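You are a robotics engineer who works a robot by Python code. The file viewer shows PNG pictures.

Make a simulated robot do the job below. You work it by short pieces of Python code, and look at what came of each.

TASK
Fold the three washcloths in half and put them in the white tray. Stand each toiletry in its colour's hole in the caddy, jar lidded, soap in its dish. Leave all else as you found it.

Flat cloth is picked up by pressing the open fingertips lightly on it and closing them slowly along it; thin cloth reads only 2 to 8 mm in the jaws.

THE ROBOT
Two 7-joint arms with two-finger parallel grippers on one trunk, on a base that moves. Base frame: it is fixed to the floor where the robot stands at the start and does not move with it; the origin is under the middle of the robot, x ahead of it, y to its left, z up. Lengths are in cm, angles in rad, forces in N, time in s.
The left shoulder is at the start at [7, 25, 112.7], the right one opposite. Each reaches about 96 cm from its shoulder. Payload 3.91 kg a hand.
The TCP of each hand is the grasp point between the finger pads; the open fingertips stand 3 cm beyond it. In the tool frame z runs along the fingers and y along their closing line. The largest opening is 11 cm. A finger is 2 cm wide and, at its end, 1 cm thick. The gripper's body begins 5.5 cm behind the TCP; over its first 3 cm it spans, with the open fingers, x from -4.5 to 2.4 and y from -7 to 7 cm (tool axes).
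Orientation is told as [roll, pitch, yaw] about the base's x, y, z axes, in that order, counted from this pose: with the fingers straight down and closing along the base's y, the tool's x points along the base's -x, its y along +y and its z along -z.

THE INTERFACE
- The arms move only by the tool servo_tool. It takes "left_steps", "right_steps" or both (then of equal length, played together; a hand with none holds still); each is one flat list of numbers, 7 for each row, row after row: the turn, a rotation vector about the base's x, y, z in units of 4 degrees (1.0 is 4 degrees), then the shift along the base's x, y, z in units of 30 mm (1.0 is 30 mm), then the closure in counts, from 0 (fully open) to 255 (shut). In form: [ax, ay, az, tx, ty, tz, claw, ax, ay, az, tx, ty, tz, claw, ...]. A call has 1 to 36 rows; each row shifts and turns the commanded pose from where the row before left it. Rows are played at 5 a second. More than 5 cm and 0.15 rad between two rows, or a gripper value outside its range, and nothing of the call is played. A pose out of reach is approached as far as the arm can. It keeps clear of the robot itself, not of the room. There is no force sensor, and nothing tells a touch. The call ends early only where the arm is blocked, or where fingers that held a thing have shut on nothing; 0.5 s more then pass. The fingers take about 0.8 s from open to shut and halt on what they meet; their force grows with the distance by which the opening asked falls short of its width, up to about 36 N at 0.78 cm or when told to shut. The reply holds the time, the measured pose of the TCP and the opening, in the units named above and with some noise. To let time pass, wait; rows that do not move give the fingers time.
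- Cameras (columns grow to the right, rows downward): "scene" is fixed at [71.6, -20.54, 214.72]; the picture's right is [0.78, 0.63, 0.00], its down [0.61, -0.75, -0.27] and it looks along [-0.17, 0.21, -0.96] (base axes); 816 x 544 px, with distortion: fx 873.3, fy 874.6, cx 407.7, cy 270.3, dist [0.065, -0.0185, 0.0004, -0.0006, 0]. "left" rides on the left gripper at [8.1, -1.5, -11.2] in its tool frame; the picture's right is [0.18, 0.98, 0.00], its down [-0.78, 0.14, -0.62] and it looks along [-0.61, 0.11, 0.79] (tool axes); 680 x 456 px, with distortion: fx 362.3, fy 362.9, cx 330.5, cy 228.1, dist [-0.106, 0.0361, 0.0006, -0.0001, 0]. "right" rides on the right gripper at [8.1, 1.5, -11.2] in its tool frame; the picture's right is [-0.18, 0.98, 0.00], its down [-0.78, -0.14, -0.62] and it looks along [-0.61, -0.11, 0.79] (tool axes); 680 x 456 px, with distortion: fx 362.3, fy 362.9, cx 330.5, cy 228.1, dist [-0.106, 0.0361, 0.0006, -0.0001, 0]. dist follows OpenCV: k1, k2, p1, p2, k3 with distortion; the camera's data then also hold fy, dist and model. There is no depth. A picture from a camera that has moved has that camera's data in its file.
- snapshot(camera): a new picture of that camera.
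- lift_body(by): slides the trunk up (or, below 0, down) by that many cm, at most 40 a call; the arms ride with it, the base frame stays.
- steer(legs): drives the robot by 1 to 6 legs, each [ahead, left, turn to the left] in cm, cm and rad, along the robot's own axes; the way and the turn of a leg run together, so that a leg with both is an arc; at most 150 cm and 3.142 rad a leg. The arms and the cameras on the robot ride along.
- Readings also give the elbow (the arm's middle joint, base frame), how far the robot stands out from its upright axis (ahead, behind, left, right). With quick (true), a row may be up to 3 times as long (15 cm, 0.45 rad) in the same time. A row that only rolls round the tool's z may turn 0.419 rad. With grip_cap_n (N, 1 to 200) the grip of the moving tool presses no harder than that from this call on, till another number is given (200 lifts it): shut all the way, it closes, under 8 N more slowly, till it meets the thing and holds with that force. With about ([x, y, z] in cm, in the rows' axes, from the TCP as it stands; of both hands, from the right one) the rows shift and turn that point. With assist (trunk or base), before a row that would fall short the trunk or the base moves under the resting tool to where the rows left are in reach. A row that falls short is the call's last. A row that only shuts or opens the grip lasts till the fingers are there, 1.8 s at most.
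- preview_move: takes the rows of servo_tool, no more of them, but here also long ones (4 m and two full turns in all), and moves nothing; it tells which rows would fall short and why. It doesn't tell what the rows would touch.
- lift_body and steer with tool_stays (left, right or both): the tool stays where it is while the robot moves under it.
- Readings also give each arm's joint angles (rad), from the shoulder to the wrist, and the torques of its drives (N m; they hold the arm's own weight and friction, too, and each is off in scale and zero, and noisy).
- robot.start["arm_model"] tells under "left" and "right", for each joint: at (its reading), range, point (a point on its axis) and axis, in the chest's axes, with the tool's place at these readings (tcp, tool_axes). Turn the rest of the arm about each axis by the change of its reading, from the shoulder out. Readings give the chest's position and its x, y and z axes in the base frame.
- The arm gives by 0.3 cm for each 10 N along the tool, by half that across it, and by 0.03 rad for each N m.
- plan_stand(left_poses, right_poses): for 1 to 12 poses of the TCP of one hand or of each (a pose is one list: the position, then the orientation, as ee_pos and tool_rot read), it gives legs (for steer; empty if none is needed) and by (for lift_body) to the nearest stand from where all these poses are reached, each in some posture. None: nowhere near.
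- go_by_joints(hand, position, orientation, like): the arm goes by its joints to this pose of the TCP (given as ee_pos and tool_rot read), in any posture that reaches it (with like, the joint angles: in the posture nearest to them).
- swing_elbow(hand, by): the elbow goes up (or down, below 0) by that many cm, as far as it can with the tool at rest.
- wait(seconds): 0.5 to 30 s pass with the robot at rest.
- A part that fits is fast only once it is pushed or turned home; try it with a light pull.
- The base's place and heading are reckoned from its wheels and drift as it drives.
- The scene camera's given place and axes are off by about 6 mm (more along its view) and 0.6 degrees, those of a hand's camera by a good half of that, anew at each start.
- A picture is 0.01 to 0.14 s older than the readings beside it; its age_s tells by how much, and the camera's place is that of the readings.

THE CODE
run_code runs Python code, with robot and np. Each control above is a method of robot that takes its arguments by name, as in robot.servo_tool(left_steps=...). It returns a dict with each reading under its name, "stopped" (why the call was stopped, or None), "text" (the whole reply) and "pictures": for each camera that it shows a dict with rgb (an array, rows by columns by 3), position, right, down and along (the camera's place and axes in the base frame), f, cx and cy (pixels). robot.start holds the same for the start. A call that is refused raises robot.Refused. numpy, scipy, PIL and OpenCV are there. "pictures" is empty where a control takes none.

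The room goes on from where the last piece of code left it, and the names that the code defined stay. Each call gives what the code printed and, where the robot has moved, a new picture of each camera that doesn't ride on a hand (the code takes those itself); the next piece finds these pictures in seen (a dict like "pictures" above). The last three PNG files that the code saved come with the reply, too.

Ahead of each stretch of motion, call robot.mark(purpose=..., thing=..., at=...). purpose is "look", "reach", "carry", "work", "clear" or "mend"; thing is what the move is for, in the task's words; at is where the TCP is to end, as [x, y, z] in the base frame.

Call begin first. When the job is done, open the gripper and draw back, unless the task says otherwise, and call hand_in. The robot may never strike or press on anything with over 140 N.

Request:
begin()

```text
The code runs in /workdir/runs/start0.
clock: 0.0
left_ee_pos: [44.07, 37.72, 101.74]
left_tool_rot: [0.002, 0.002, 0.007]
left_finger_gap: 10.99
left_joint angles: [1.822, 1.339, -1.602, 2.168, 1.737, -1.714, 0.846]
left_joint torques: [10.62, -4.7, 9.34, -0.7, -0.01, 0.2, 0.09]
left_elbow: [17.8, 63.51, 115.4]
right_ee_pos: [56.51, -10.07, 105.05]
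right_tool_rot: [-0.002, 0.005, 0.004]
right_finger_gap: 10.99
right_joint angles: [1.768, 0.541, -1.527, 1.744, -1.375, 1.686, -1.929]
right_joint torques: [25.1, -0.21, 8.64, -3.0, 0.07, -0.17, 0.2]
right_elbow: [41.6, -43.9, 119.71]
trunk travel left (down, up): [-56.2, 37.8]
robot x, y, heading: [0.27, 0.11, -0.002]
stands out: [62.0, 29.0, 71.0, 51.0]
chest position: [0.38, 0.12, 112.62]
chest axes: [[1.0, 0.0, -0.0035], [0.0, 1.0, -0.001], [0.0035, 0.001, 1.0]]
at 0 s; pictures: scene
```

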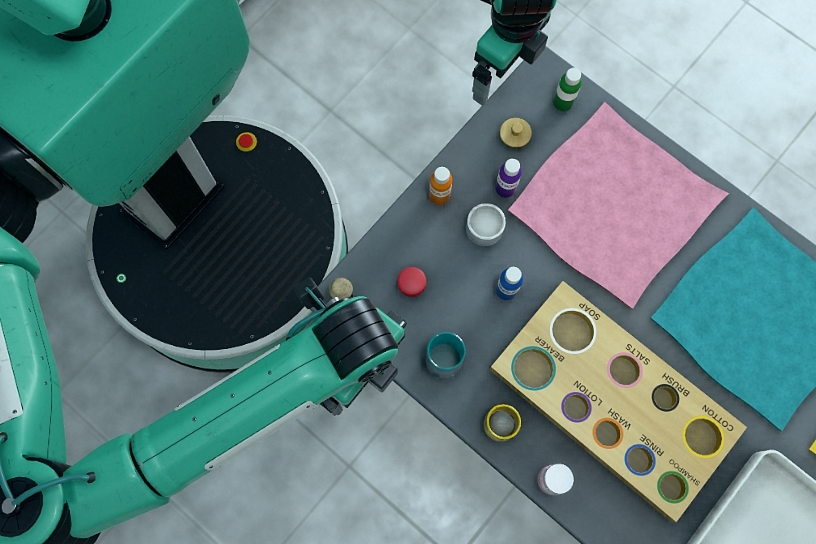

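```python
import numpy as np, cv2, json
from PIL import Image
st=robot.start
print(st.keys())
for k,v in st.items():
    if k not in('pictures',): print(k, v if k!='text' else '')
print({k:{a:b for a,b in v.items() if a!='rgb'} for k,v in st['pictures'].items()})
sc=st['pictures']['scene']
Image.fromarray(sc['rgb']).resize((1632,1088),Image.LANCZOS).save('sc.png')
for c in('left','right'):
    r=robot.snapshot(camera=c)
    p=r['pictures'][c]
    print({a:b for a,b in p.items() if a!='rgb'})
    Image.fromarray(p['rgb']).resize((1360,912),Image.LANCZOS).save(c+'.png')
```

```text
dict_keys(['stopped', 'text', 'clock', 'left_ee_pos', 'left_tool_rot', 'left_finger_gap', 'left_joint angles', 'left_joint torques', 'left_elbow', 'right_ee_pos', 'right_tool_rot', 'right_finger_gap', 'right_joint angles', 'right_joint torques', 'right_elbow', 'trunk travel left (down, up)', 'robot x, y, heading', 'stands out', 'chest position', 'chest axes', 'pictures', 'arm_model'])
stopped None
text 
clock 0.0
left_ee_pos [44.07, 37.72, 101.74]
left_tool_rot [0.002, 0.002, 0.007]
left_finger_gap 10.99
left_joint angles [1.822, 1.339, -1.602, 2.168, 1.737, -1.714, 0.846]
left_joint torques [10.62, -4.7, 9.34, -0.7, -0.01, 0.2, 0.09]
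left_elbow [17.8, 63.51, 115.4]
right_ee_pos [56.51, -10.07, 105.05]
right_tool_rot [-0.002, 0.005, 0.004]
right_finger_gap 10.99
right_joint angles [1.768, 0.541, -1.527, 1.744, -1.375, 1.686, -1.929]
right_joint torques [25.1, -0.21, 8.64, -3.0, 0.07, -0.17, 0.2]
right_elbow [41.6, -43.9, 119.71]
trunk travel left (down, up) [-56.2, 37.8]
robot x, y, heading [0.27, 0.11, -0.002]
stands out [62.0, 29.0, 71.0, 51.0]
chest position [0.38, 0.12, 112.62]
chest axes [[1.0, 0.0, -0.0035], [0.0, 1.0, -0.001], [0.0035, 0.001, 1.0]]
arm_model {'left': {'at': [1.82195, 1.33919, -1.60274, 2.16787, 1.73625, -1.71374, 0.84596], 'range': [[-1.15192, 2.96706], [-0.40143, 2.56563], [-2.56563, 2.56563], [0.03491, 2.51327], [-2.86234, 2.86234], [-2.00713, 2.00713], [-3.00197, 3.00197]], 'point': [[6.61, 17.33, 0.07], [6.61, 24.89, 0.08], [9.27, 36.56, 0.79], [17.39, 63.36, 2.86], [26.64, 55.98, 4.9], [43.26, 37.43, 8.52], [43.28, 37.45, 3.02]], 'axis': [[0.0, -1.0, -0.001], [-0.2519, -0.001, 0.9678], [-0.2222, -0.9732, -0.0588], [0.2216, 0.0083, -0.9751], [-0.6602, 0.7372, -0.1438], [-0.7443, -0.6678, -0.0059], [-0.0053, -0.003, 1.0]], 'slides': [False, False, False, False, False, False, False], 'tcp': [43.36, 37.49, -10.48], 'tool_axes': [[-1.0, -0.0065, -0.0053], [-0.0065, 1.0, 0.003], [0.0053, 0.003, -1.0]]}, 'right': {'at': [1.76889, 0.5414, -1.52664, 1.74306, -1.37602, 1.68651, -1.92824], 'range': [[-1.15192, 2.96706], [-0.40143, 2.56563], [-2.56563, 2.56563], [0.03491, 2.51327], [-2.86234, 2.86234], [-2.00713, 2.00713], [-3.00197, 3.00197]], 'point': [[6.61, -17.55, 0.04], [6.61, -25.11, 0.03], [16.68, -31.3, 2.08], [41.18, -44.02, 7.17], [47.08, -33.71, 8.92], [55.75, -10.27, 11.84], [55.75, -10.27, 6.34]], 'axis': [[0.0, -1.0, -0.001], [0.2002, 0.001, -0.9798], [0.8397, -0.5155,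 0.171], [-0.2223, -0.0389, 0.9742], [0.3443, 0.9317, 0.1157], [-0.938, 0.3468, -0.0015], [0.0015, -0.0003, -1.0]], 'slides': [False, False, False, False, False, False, False], 'tcp': [55.77, -10.28, -7.16], 'tool_axes': [[-1.0, -0.0033, -0.0015], [-0.0033, 1.0, -0.0003], [0.0015, -0.0003, -1.0]]}}
{'scene': {'position': array([ 71.6 , -20.54, 214.72]), 'right': array([0.7762, 0.6305, 0.    ]), 'down': array([ 0.6078, -0.7482, -0.266 ]), 'along': array([-0.1677,  0.2065, -0.964 ]), 'f': 873.3, 'cx': 407.7, 'cy': 270.3, 'fy': 874.6, 'dist': array([ 0.065 , -0.0185,  0.0004, -0.0006,  0.    ]), 'model': 'radial', 'age_s': 0.099}, 'right': {'position': array([ 48.46,  -8.69, 116.24]), 'right': array([ 0.1751,  0.9846, -0.004 ]), 'down': array([ 0.78  , -0.1363,  0.6107]), 'along': array([ 0.6008, -0.11  , -0.7918]), 'f': 362.3, 'cx': 330.5, 'cy': 228.1, 'fy': 362.9, 'dist': array([-1.06e-01,  3.61e-02,  6.00e-04, -1.00e-04,  0.00e+00]), 'model': 'radial', 'age_s': 0.109}, 'left': {'position': array([ 35.95,  36.09, 113.02]), 'right': array([-1.840e-01,  9.829e-01,  9.000e-04]), 'down': array([0.7763, 0.1449, 0.6134]), 'along': array([ 0.6029,  0.1135, -0.7897]), 'f': 362.3, 'cx': 330.5, 'cy': 228.1, 'fy': 362.9, 'dist': array([-1.06e-01,  3.61e-02,  6.00e-04, -1.00e-04,  0.00e+00]), 'model': 'radial', 'age_s': 0.119}}
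{'position': array([ 35.95,  36.09, 113.02]), 'right': array([-1.840e-01,  9.829e-01,  9.000e-04]), 'down': array([0.7763, 0.1449, 0.6134]), 'along': array([ 0.6029,  0.1135, -0.7897]), 'f': 362.3, 'cx': 330.5, 'cy': 228.1, 'fy': 362.9, 'dist': array([-1.06e-01,  3.61e-02,  6.00e-04, -1.00e-04,  0.00e+00]), 'model': 'radial', 'age_s': 0.119}
{'position': array([ 48.46,  -8.69, 116.24]), 'right': array([ 0.1751,  0.9846, -0.004 ]), 'down': array([ 0.78  , -0.1363,  0.6107]), 'along': array([ 0.6008, -0.11  , -0.7918]), 'f': 362.3, 'cx': 330.5, 'cy': 228.1, 'fy': 362.9, 'dist': array([-1.06e-01,  3.61e-02,  6.00e-04, -1.00e-04,  0.00e+00]), 'model': 'radial', 'age_s': 0.109}
at 0 s; pictures: sc.png, left.png, right.png
```

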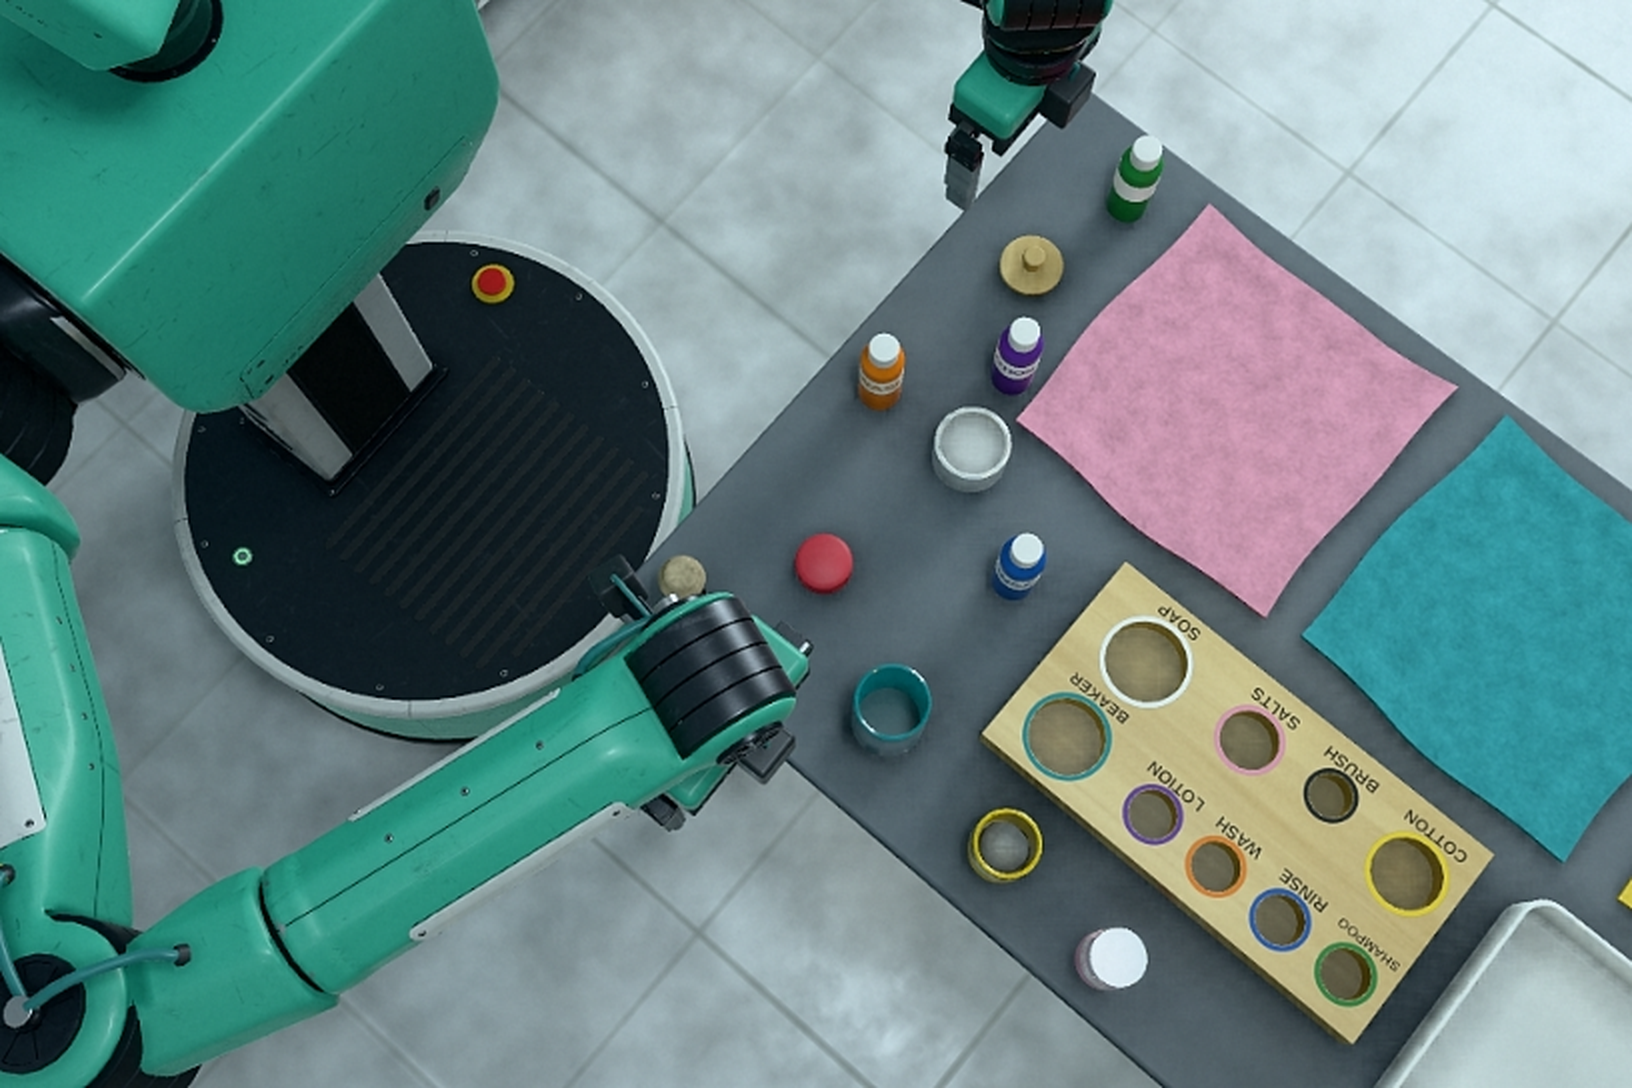

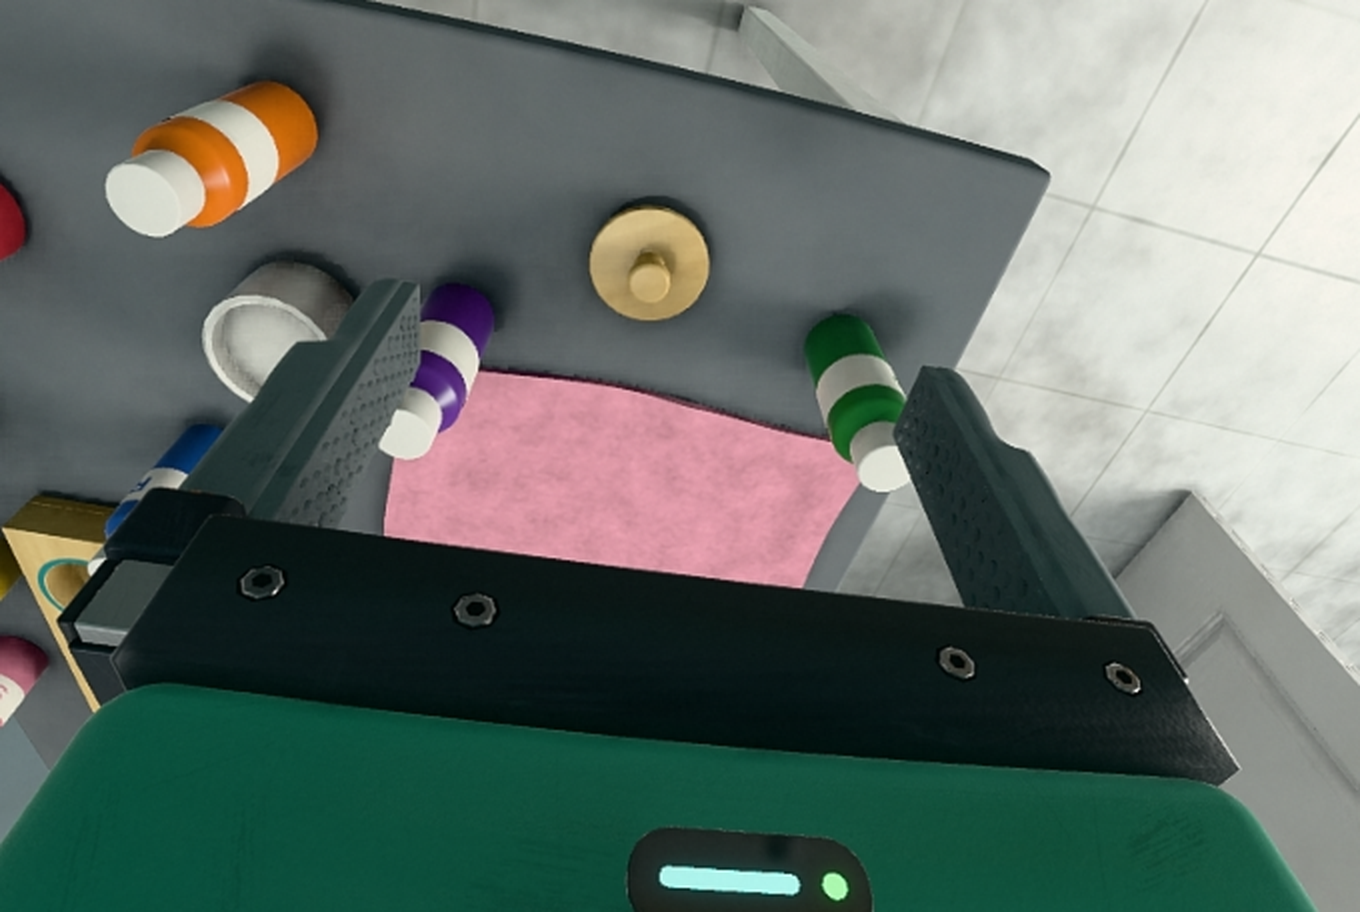

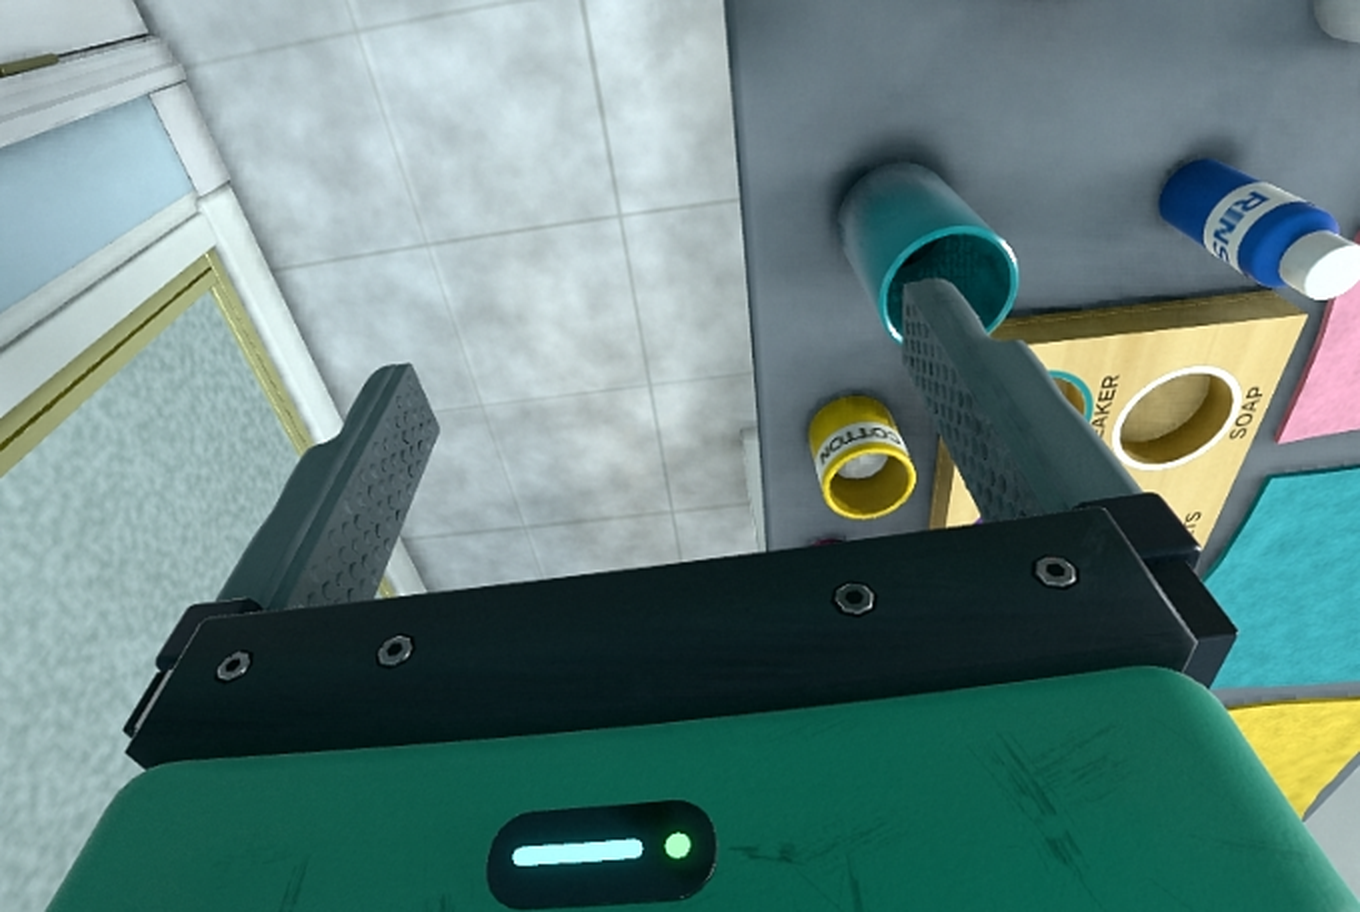

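```python
import os
def KD(p):
    return np.array([[p['f'],0,p['cx']],[0,p.get('fy',p['f']),p['cy']],[0,0,1.]]), np.array(p['dist'],float)
def Rm(p):
    R=np.array([p['right'],p['down'],p['along']],float)
    U,_,V=np.linalg.svd(R); return U@V
def ray(p,u,v):
    K,D=KD(p)
    n=cv2.undistortPointsIter(np.array([[[u,v]]],float),K,D,None,None,(cv2.TERM_CRITERIA_COUNT|cv2.TERM_CRITERIA_EPS,50,1e-9))[0,0]
    d=Rm(p).T@np.array([n[0],n[1],1.]); return np.array(p['position'],float), d/np.linalg.norm(d)
def onz(p,u,v,z):
    o,d=ray(p,u,v); return o+d*(z-o[2])/d[2]
def proj(p,P):
    K,D=KD(p); P=np.atleast_2d(np.array(P,float))
    c=(P-np.array(p['position']))@Rm(p).T
    return cv2.projectPoints(c,np.zeros(3),np.zeros(3),K,D)[0][:,0]
def tri(obs):
    A=np.zeros((3,3));b=np.zeros(3);rs=[]
    for p,u,v in obs:
        o,d=ray(p,u,v);M=np.eye(3)-np.outer(d,d);A+=M;b+=M@o;rs.append((o,M))
    X=np.linalg.solve(A,b)
    return X,[float(np.linalg.norm(M@(X-o))) for o,M in rs]
def h(x): return (x+0.5)/2-0.5
np.set_printoptions(precision=2,suppress=True,linewidth=150)
S0=st['pictures']['scene']; L0=robot.snapshot(camera='left')['pictures']['left']; R0=robot.snapshot(camera='right')['pictures']['right']
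for n,a,P,b in [('knob',(1034,259),L0,(650,283)),('orange',(884,349),L0,(147,199)),('green',(1147,151),L0,(883,469)),('purple',(1025,332),L0,(404,437)),('blue',(1027,548),R0,(1329,270)),
   ('beaker top',(892,703),R0,(948,285)),('jar top',(1006,846),R0,(869,481)),('soap hole',(1146,661),R0,(1177,418)),('caddy corner',(1126,562),R0,(1306,315)),('pinkcorner',(1267,617),R0,(1278,443)),('tealcorner',(1304,637),R0,(1268,476)),
   ('caddy corner2',(981,737),L0,(3,527))]:
    print(n,*tri([(S0,h(a[0]),h(a[1])),(P,h(b[0]),h(b[1]))]))
def crop(p,box,s,name):
    Image.fromarray(p['rgb']).crop(box).resize((int((box[2]-box[0])*s),int((box[3]-box[1])*s)),Image.BICUBIC).save(name)
crop(S0,(300,230,560,420),5,'a.png')
crop(S0,(400,40,660,320),4,'b.png')
crop(S0,(460,270,816,544),4,'c.png')
```

```text
knob [48.11 37.36 84.77] [0.7422959048142104, 0.7422959048142136]
orange [45.09 21.18 91.13] [0.5717015562920074, 0.5717015562920033]
green [50.47 46.48 92.52] [0.5700684032811948, 0.5700684032812081]
purple [52.53 29.1  91.67] [0.7346534990007346, 0.7346534990007234]
blue [62.68 14.98 91.33] [0.3240419197578679, 0.32404191975785784]
beaker top [61.82  0.2  90.2 ] [0.0085212457521937, 0.008521245752206886]
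jar top [74.42 -2.18 86.66] [0.006078436996046262, 0.006078436996047244]
soap hole [74.39 15.5  84.89] [0.23034246006262304, 0.23034246006261286]
caddy corner [68.74 20.7  84.97] [0.32693074417555157, 0.3269307441755415]
pinkcorner [79.71 24.87 82.15] [0.35247169178375926, 0.35247169178376175]
tealcorner [82.83 25.51 81.78] [0.3347266644475793, 0.3347266644475799]
caddy corner2 [68.63  3.72 84.99] [0.6647348474966224, 0.6647348474966259]
at 0 s; pictures: a.png, b.png, c.png
```

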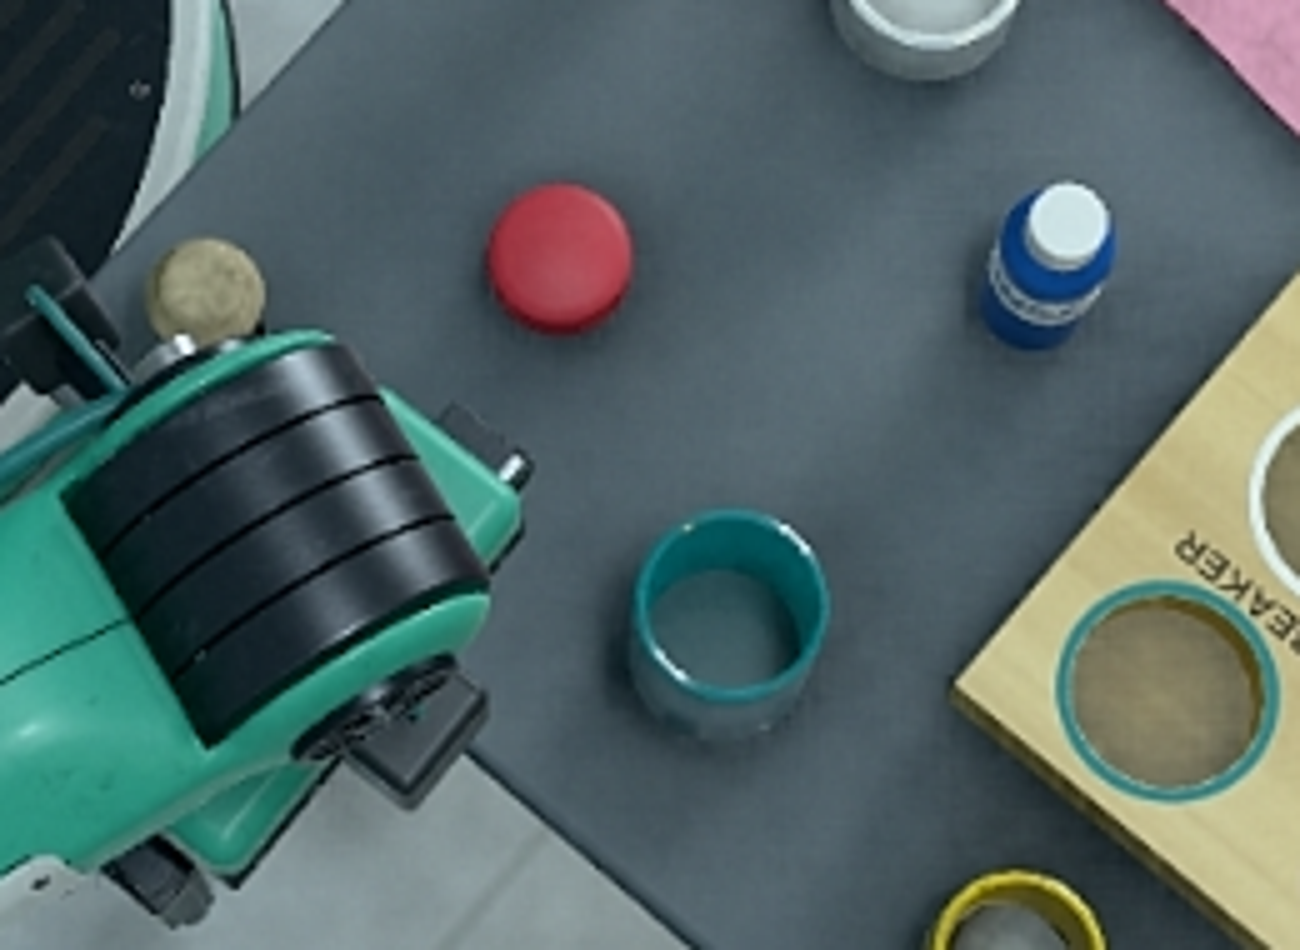

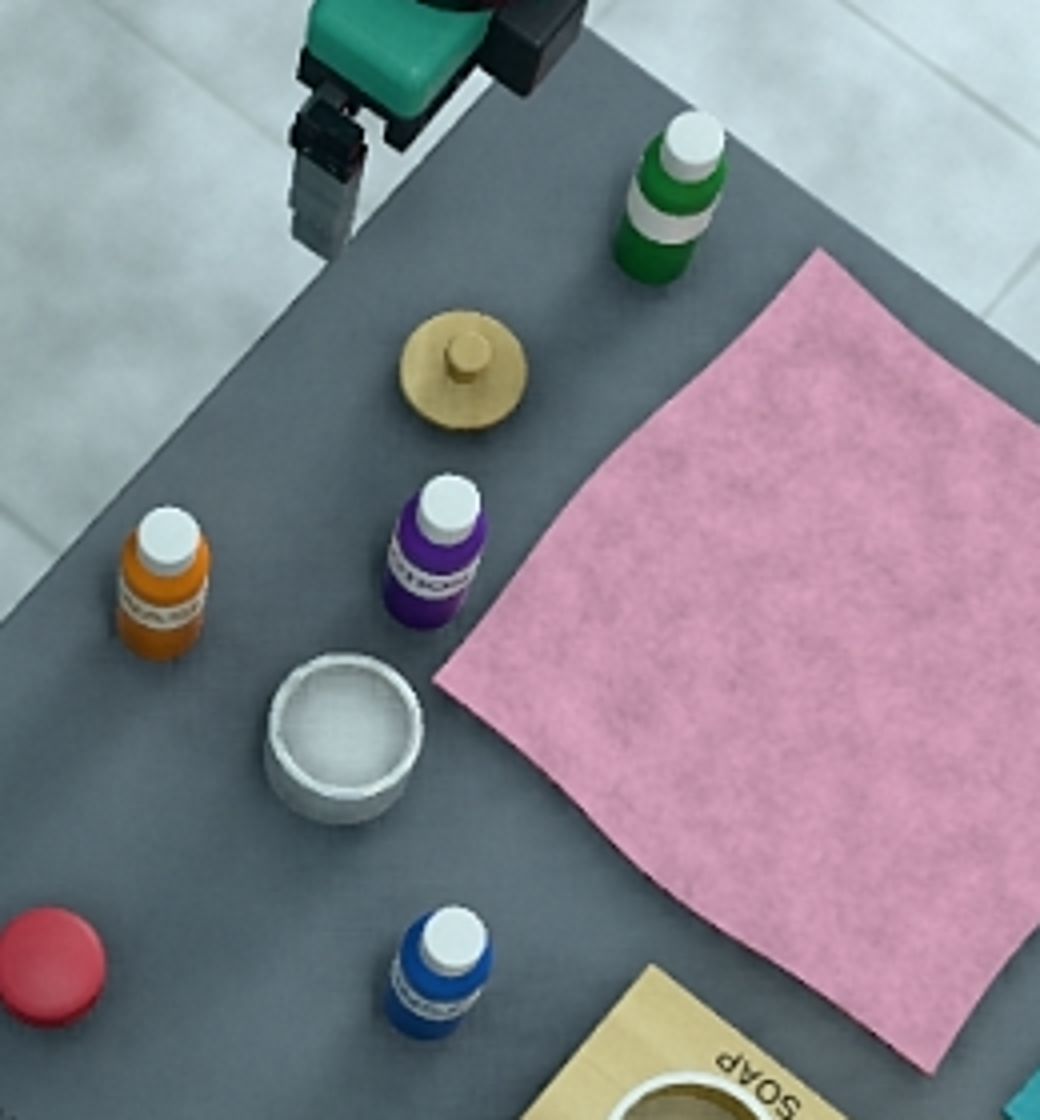

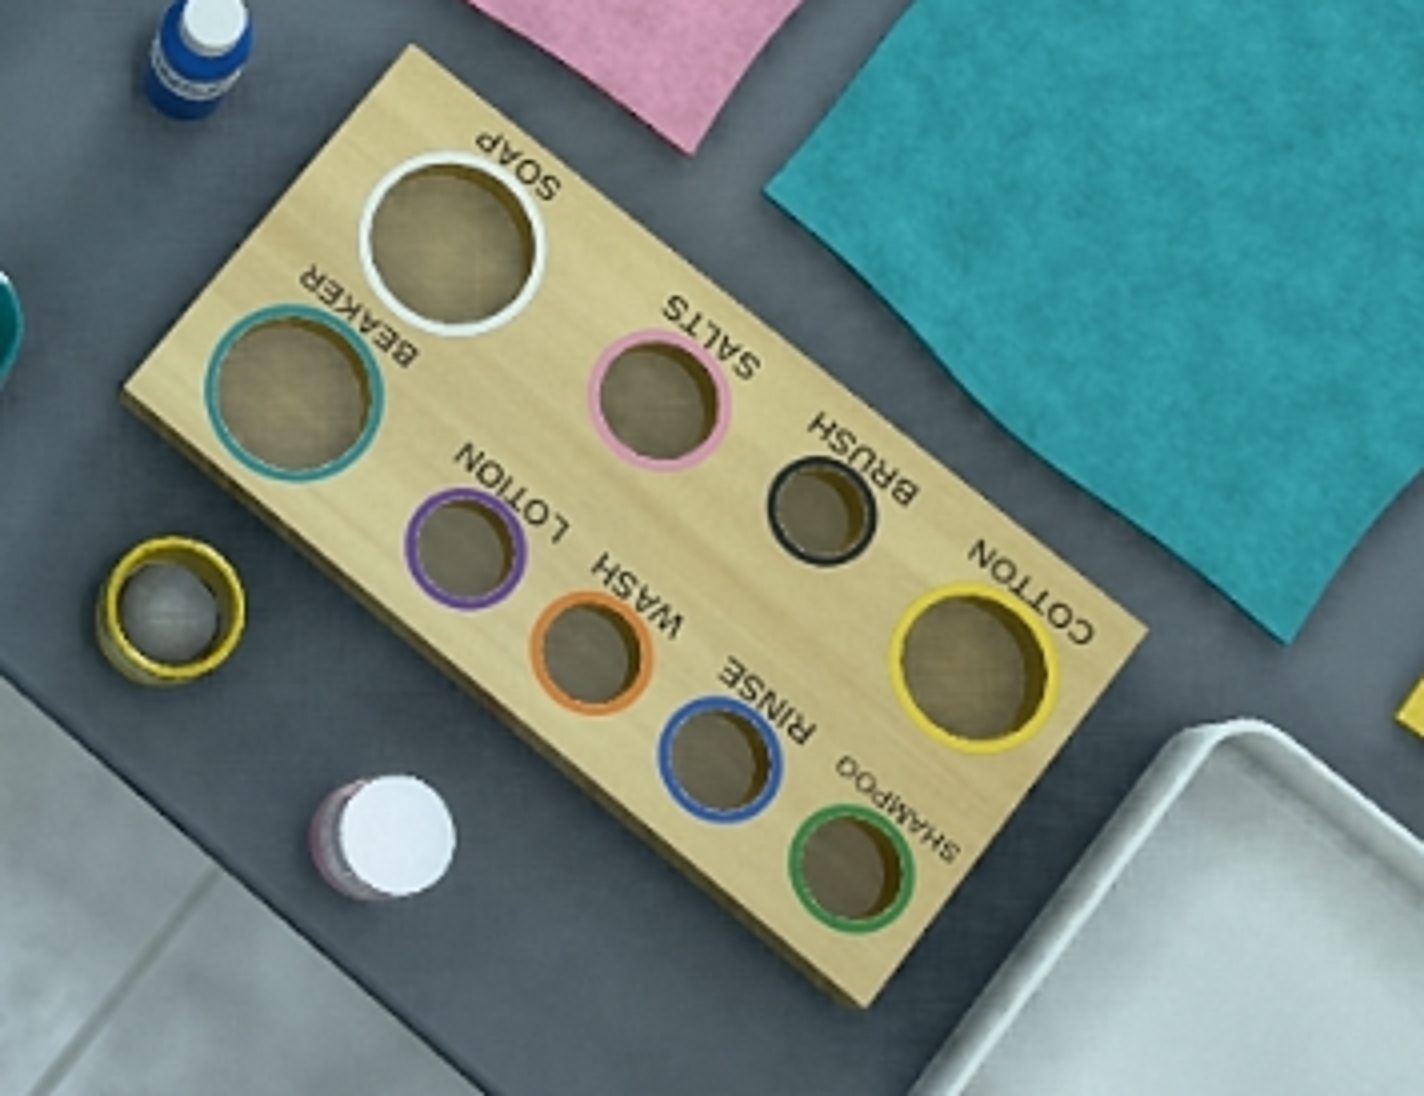

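```python
def ortho(p,z,xr,yr,s=8,grid=10,name=None,step=None):
    # image: right = +x, up = +y
    xs=np.arange(xr[0],xr[1],1/s); ys=np.arange(yr[1],yr[0],-1/s)
    X,Y=np.meshgrid(xs,ys)
    P=np.stack([X.ravel(),Y.ravel(),np.full(X.size,z)],1)
    c=(P-np.array(p['position']))@Rm(p).T
    K,D=KD(p)
    x=c[:,0]/c[:,2];y=c[:,1]/c[:,2];r2=x*x+y*y
    k=1+D[0]*r2+D[1]*r2*r2+D[4]*r2**3
    xd=x*k+2*D[2]*x*y+D[3]*(r2+2*x*x); yd=y*k+D[2]*(r2+2*y*y)+2*D[3]*x*y
    u=K[0,0]*xd+K[0,2];v=K[1,1]*yd+K[1,2]
    bad=(c[:,2]<=0)|(r2>2.2);u[bad]=-10;v[bad]=-10
    im=cv2.remap(p['rgb'],u.reshape(X.shape).astype('f4'),v.reshape(X.shape).astype('f4'),cv2.INTER_CUBIC)
    im=np.ascontiguousarray(im)
    if grid:
        ov=im.copy()
        for gx in np.arange(np.ceil(xr[0]/grid)*grid,xr[1],grid):
            a=int(round((gx-xr[0])*s));cv2.line(ov,(a,0),(a,im.shape[0]),(255,255,0),1);cv2.putText(im,'%g'%gx,(a+2,14),0,0.45,(255,0,0),1);cv2.putText(ov,'%g'%gx,(a+2,14),0,0.45,(255,0,0),1)
        for gy in np.arange(np.ceil(yr[0]/grid)*grid,yr[1],grid):
            a=int(round((yr[1]-gy)*s));cv2.line(ov,(0,a),(im.shape[1],a),(255,255,0),1);cv2.putText(im,'%g'%gy,(2,a-2),0,0.45,(255,0,0),1);cv2.putText(ov,'%g'%gy,(2,a-2),0,0.45,(255,0,0),1)
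        im=cv2.addWeighted(im,0.6,ov,0.4,0)
    if name: Image.fromarray(im).save(name)
    return im
ortho(S0,81.6,(20,150),(-35,70),10,name='a.png')
ortho(R0,81.6,(40,170),(-35,70),10,name='b.png')
ortho(L0,81.6,(20,150),(-35,70),10,name='c.png');
```

```text
at 0 s; pictures: a.png, b.png, c.png
```

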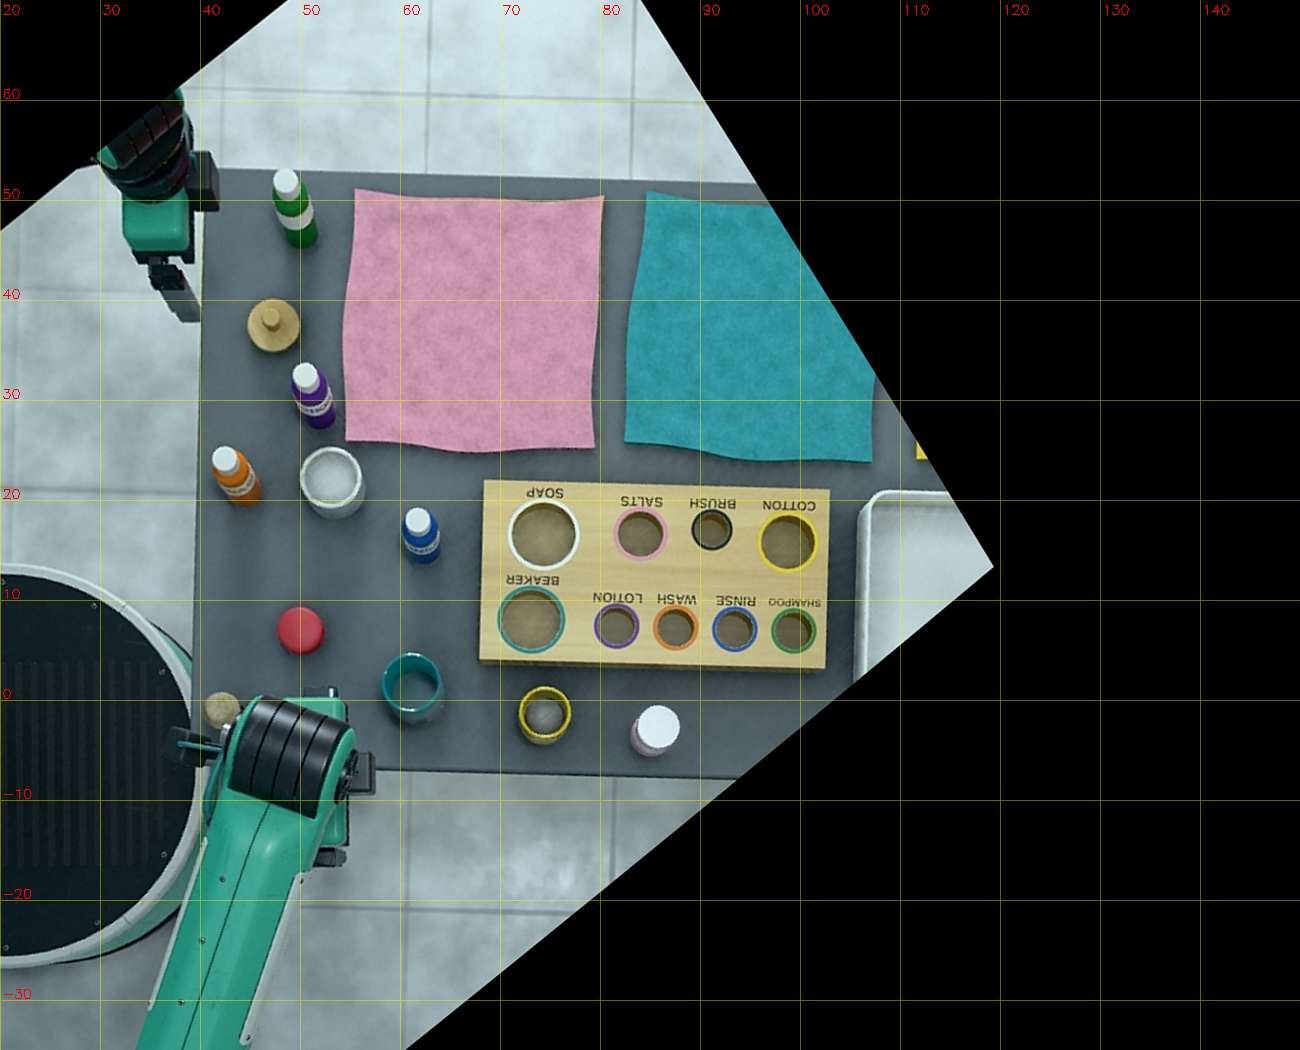

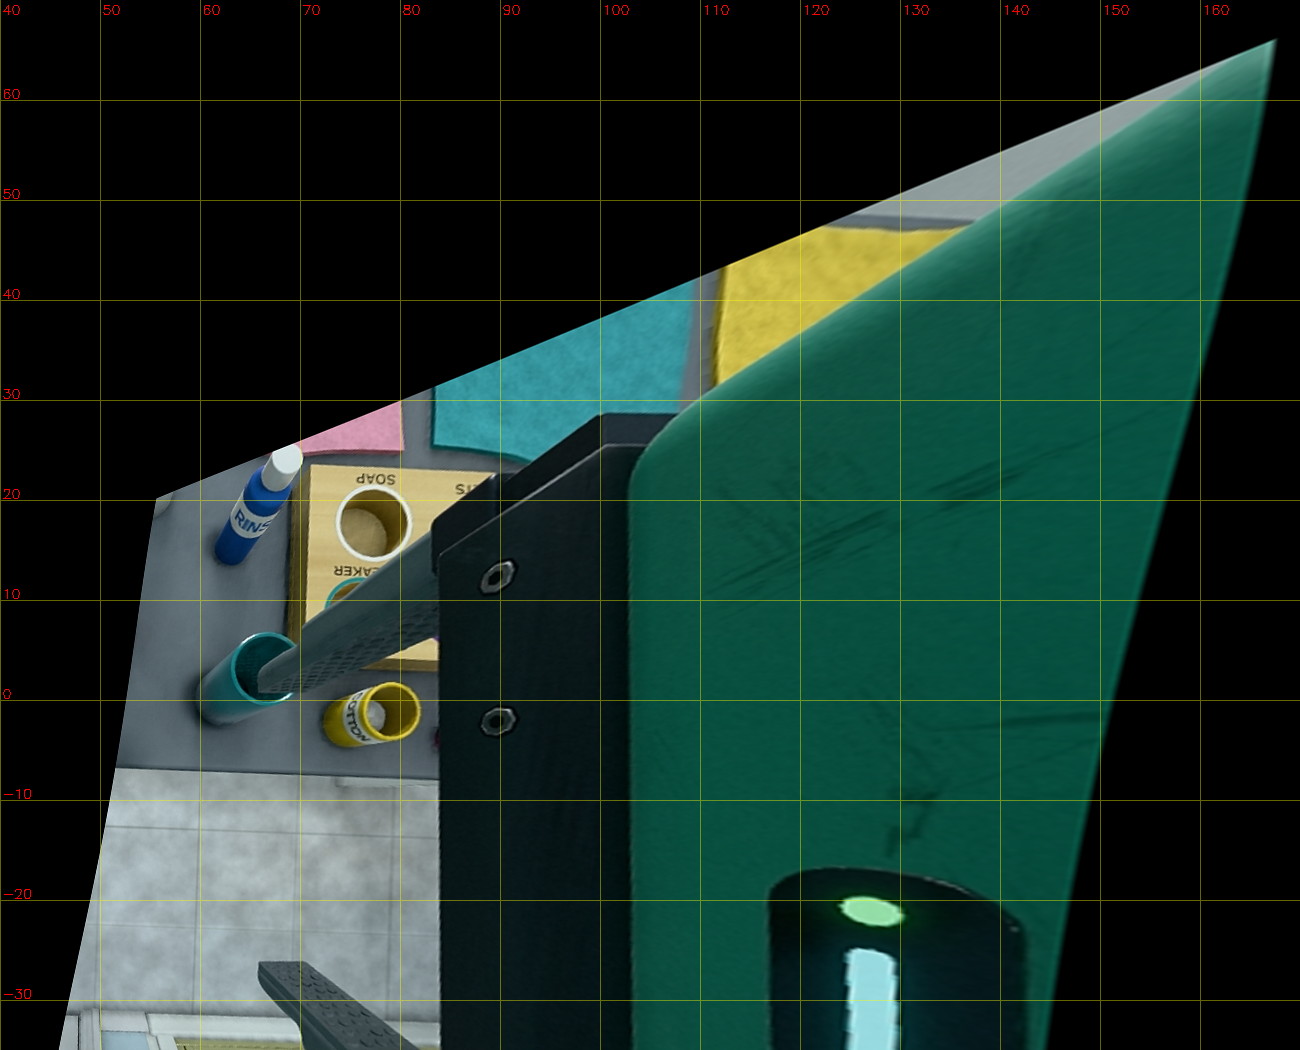

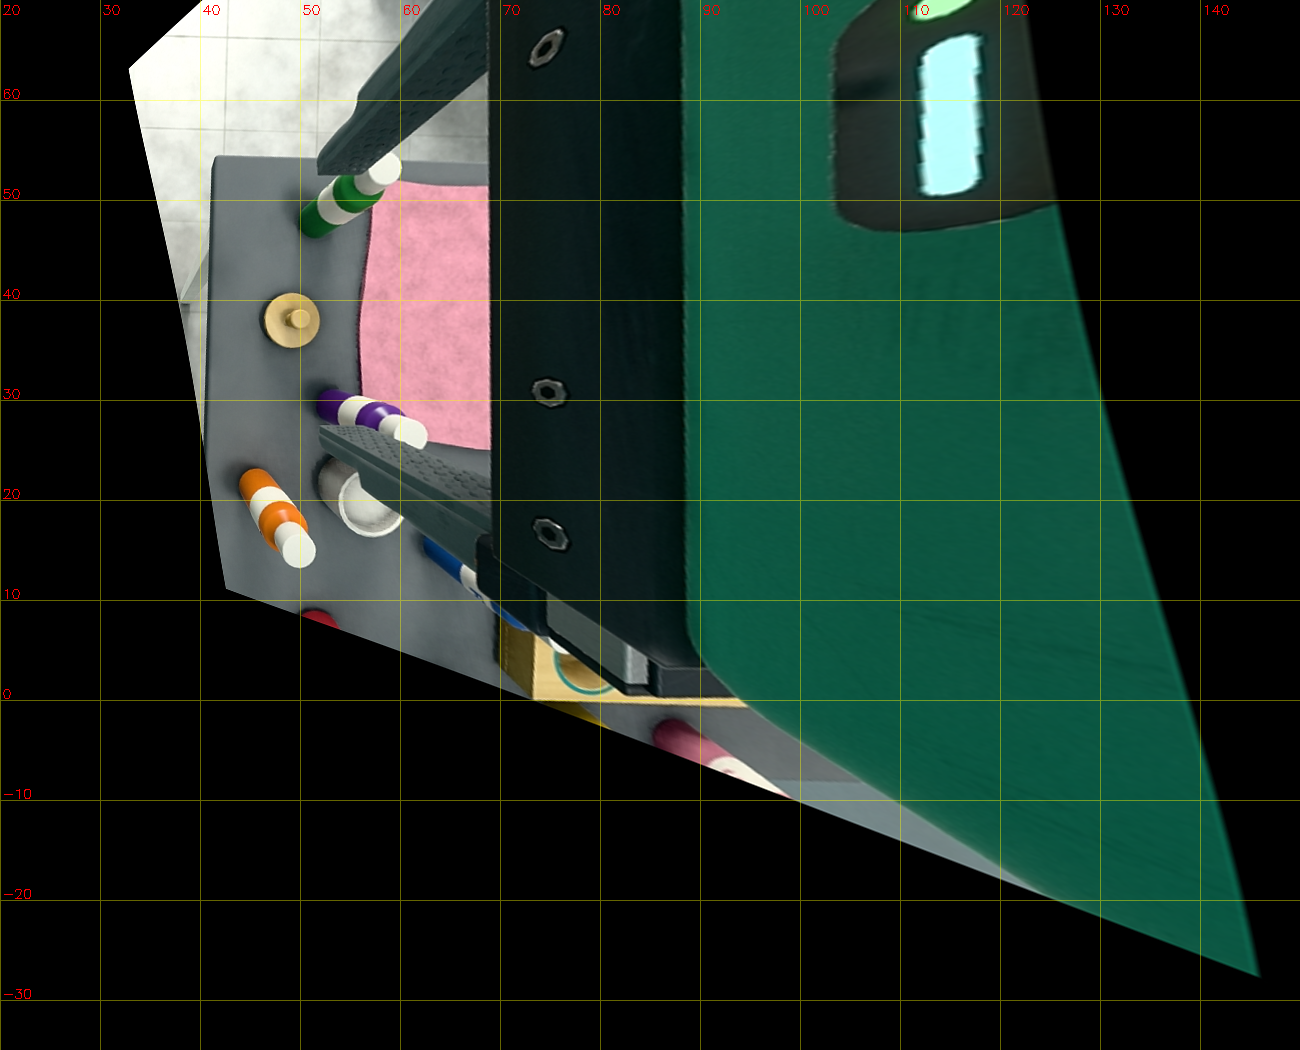

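```python
ortho(S0,0,(-100,220),(-150,200),3.5,grid=20,name='a.png')
ortho(R0,0,(-100,260),(-220,100),3.5,grid=20,name='b.png')
ortho(L0,0,(-60,260),(-60,260),3.5,grid=20,name='c.png');
print(onz(L0,h(1190),h(490),0),onz(L0,h(1115),h(578),0),onz(L0,h(1358),h(685),0),onz(L0,h(745),h(10),0))
print(onz(R0,h(135),h(0),0),onz(R0,h(230),h(185),0),onz(R0,h(425),h(590),0))
```

```text
[110.15 166.32  -0.  ] [138.26 165.27   0.  ] [167.31 266.53  -0.  ] [43.9  49.34  0.  ]
[ 42.05 -84.88   0.  ] [ 69.29 -84.54   0.  ] [166.64 -87.93   0.  ]
at 0 s; pictures: a.png, b.png, c.png
```

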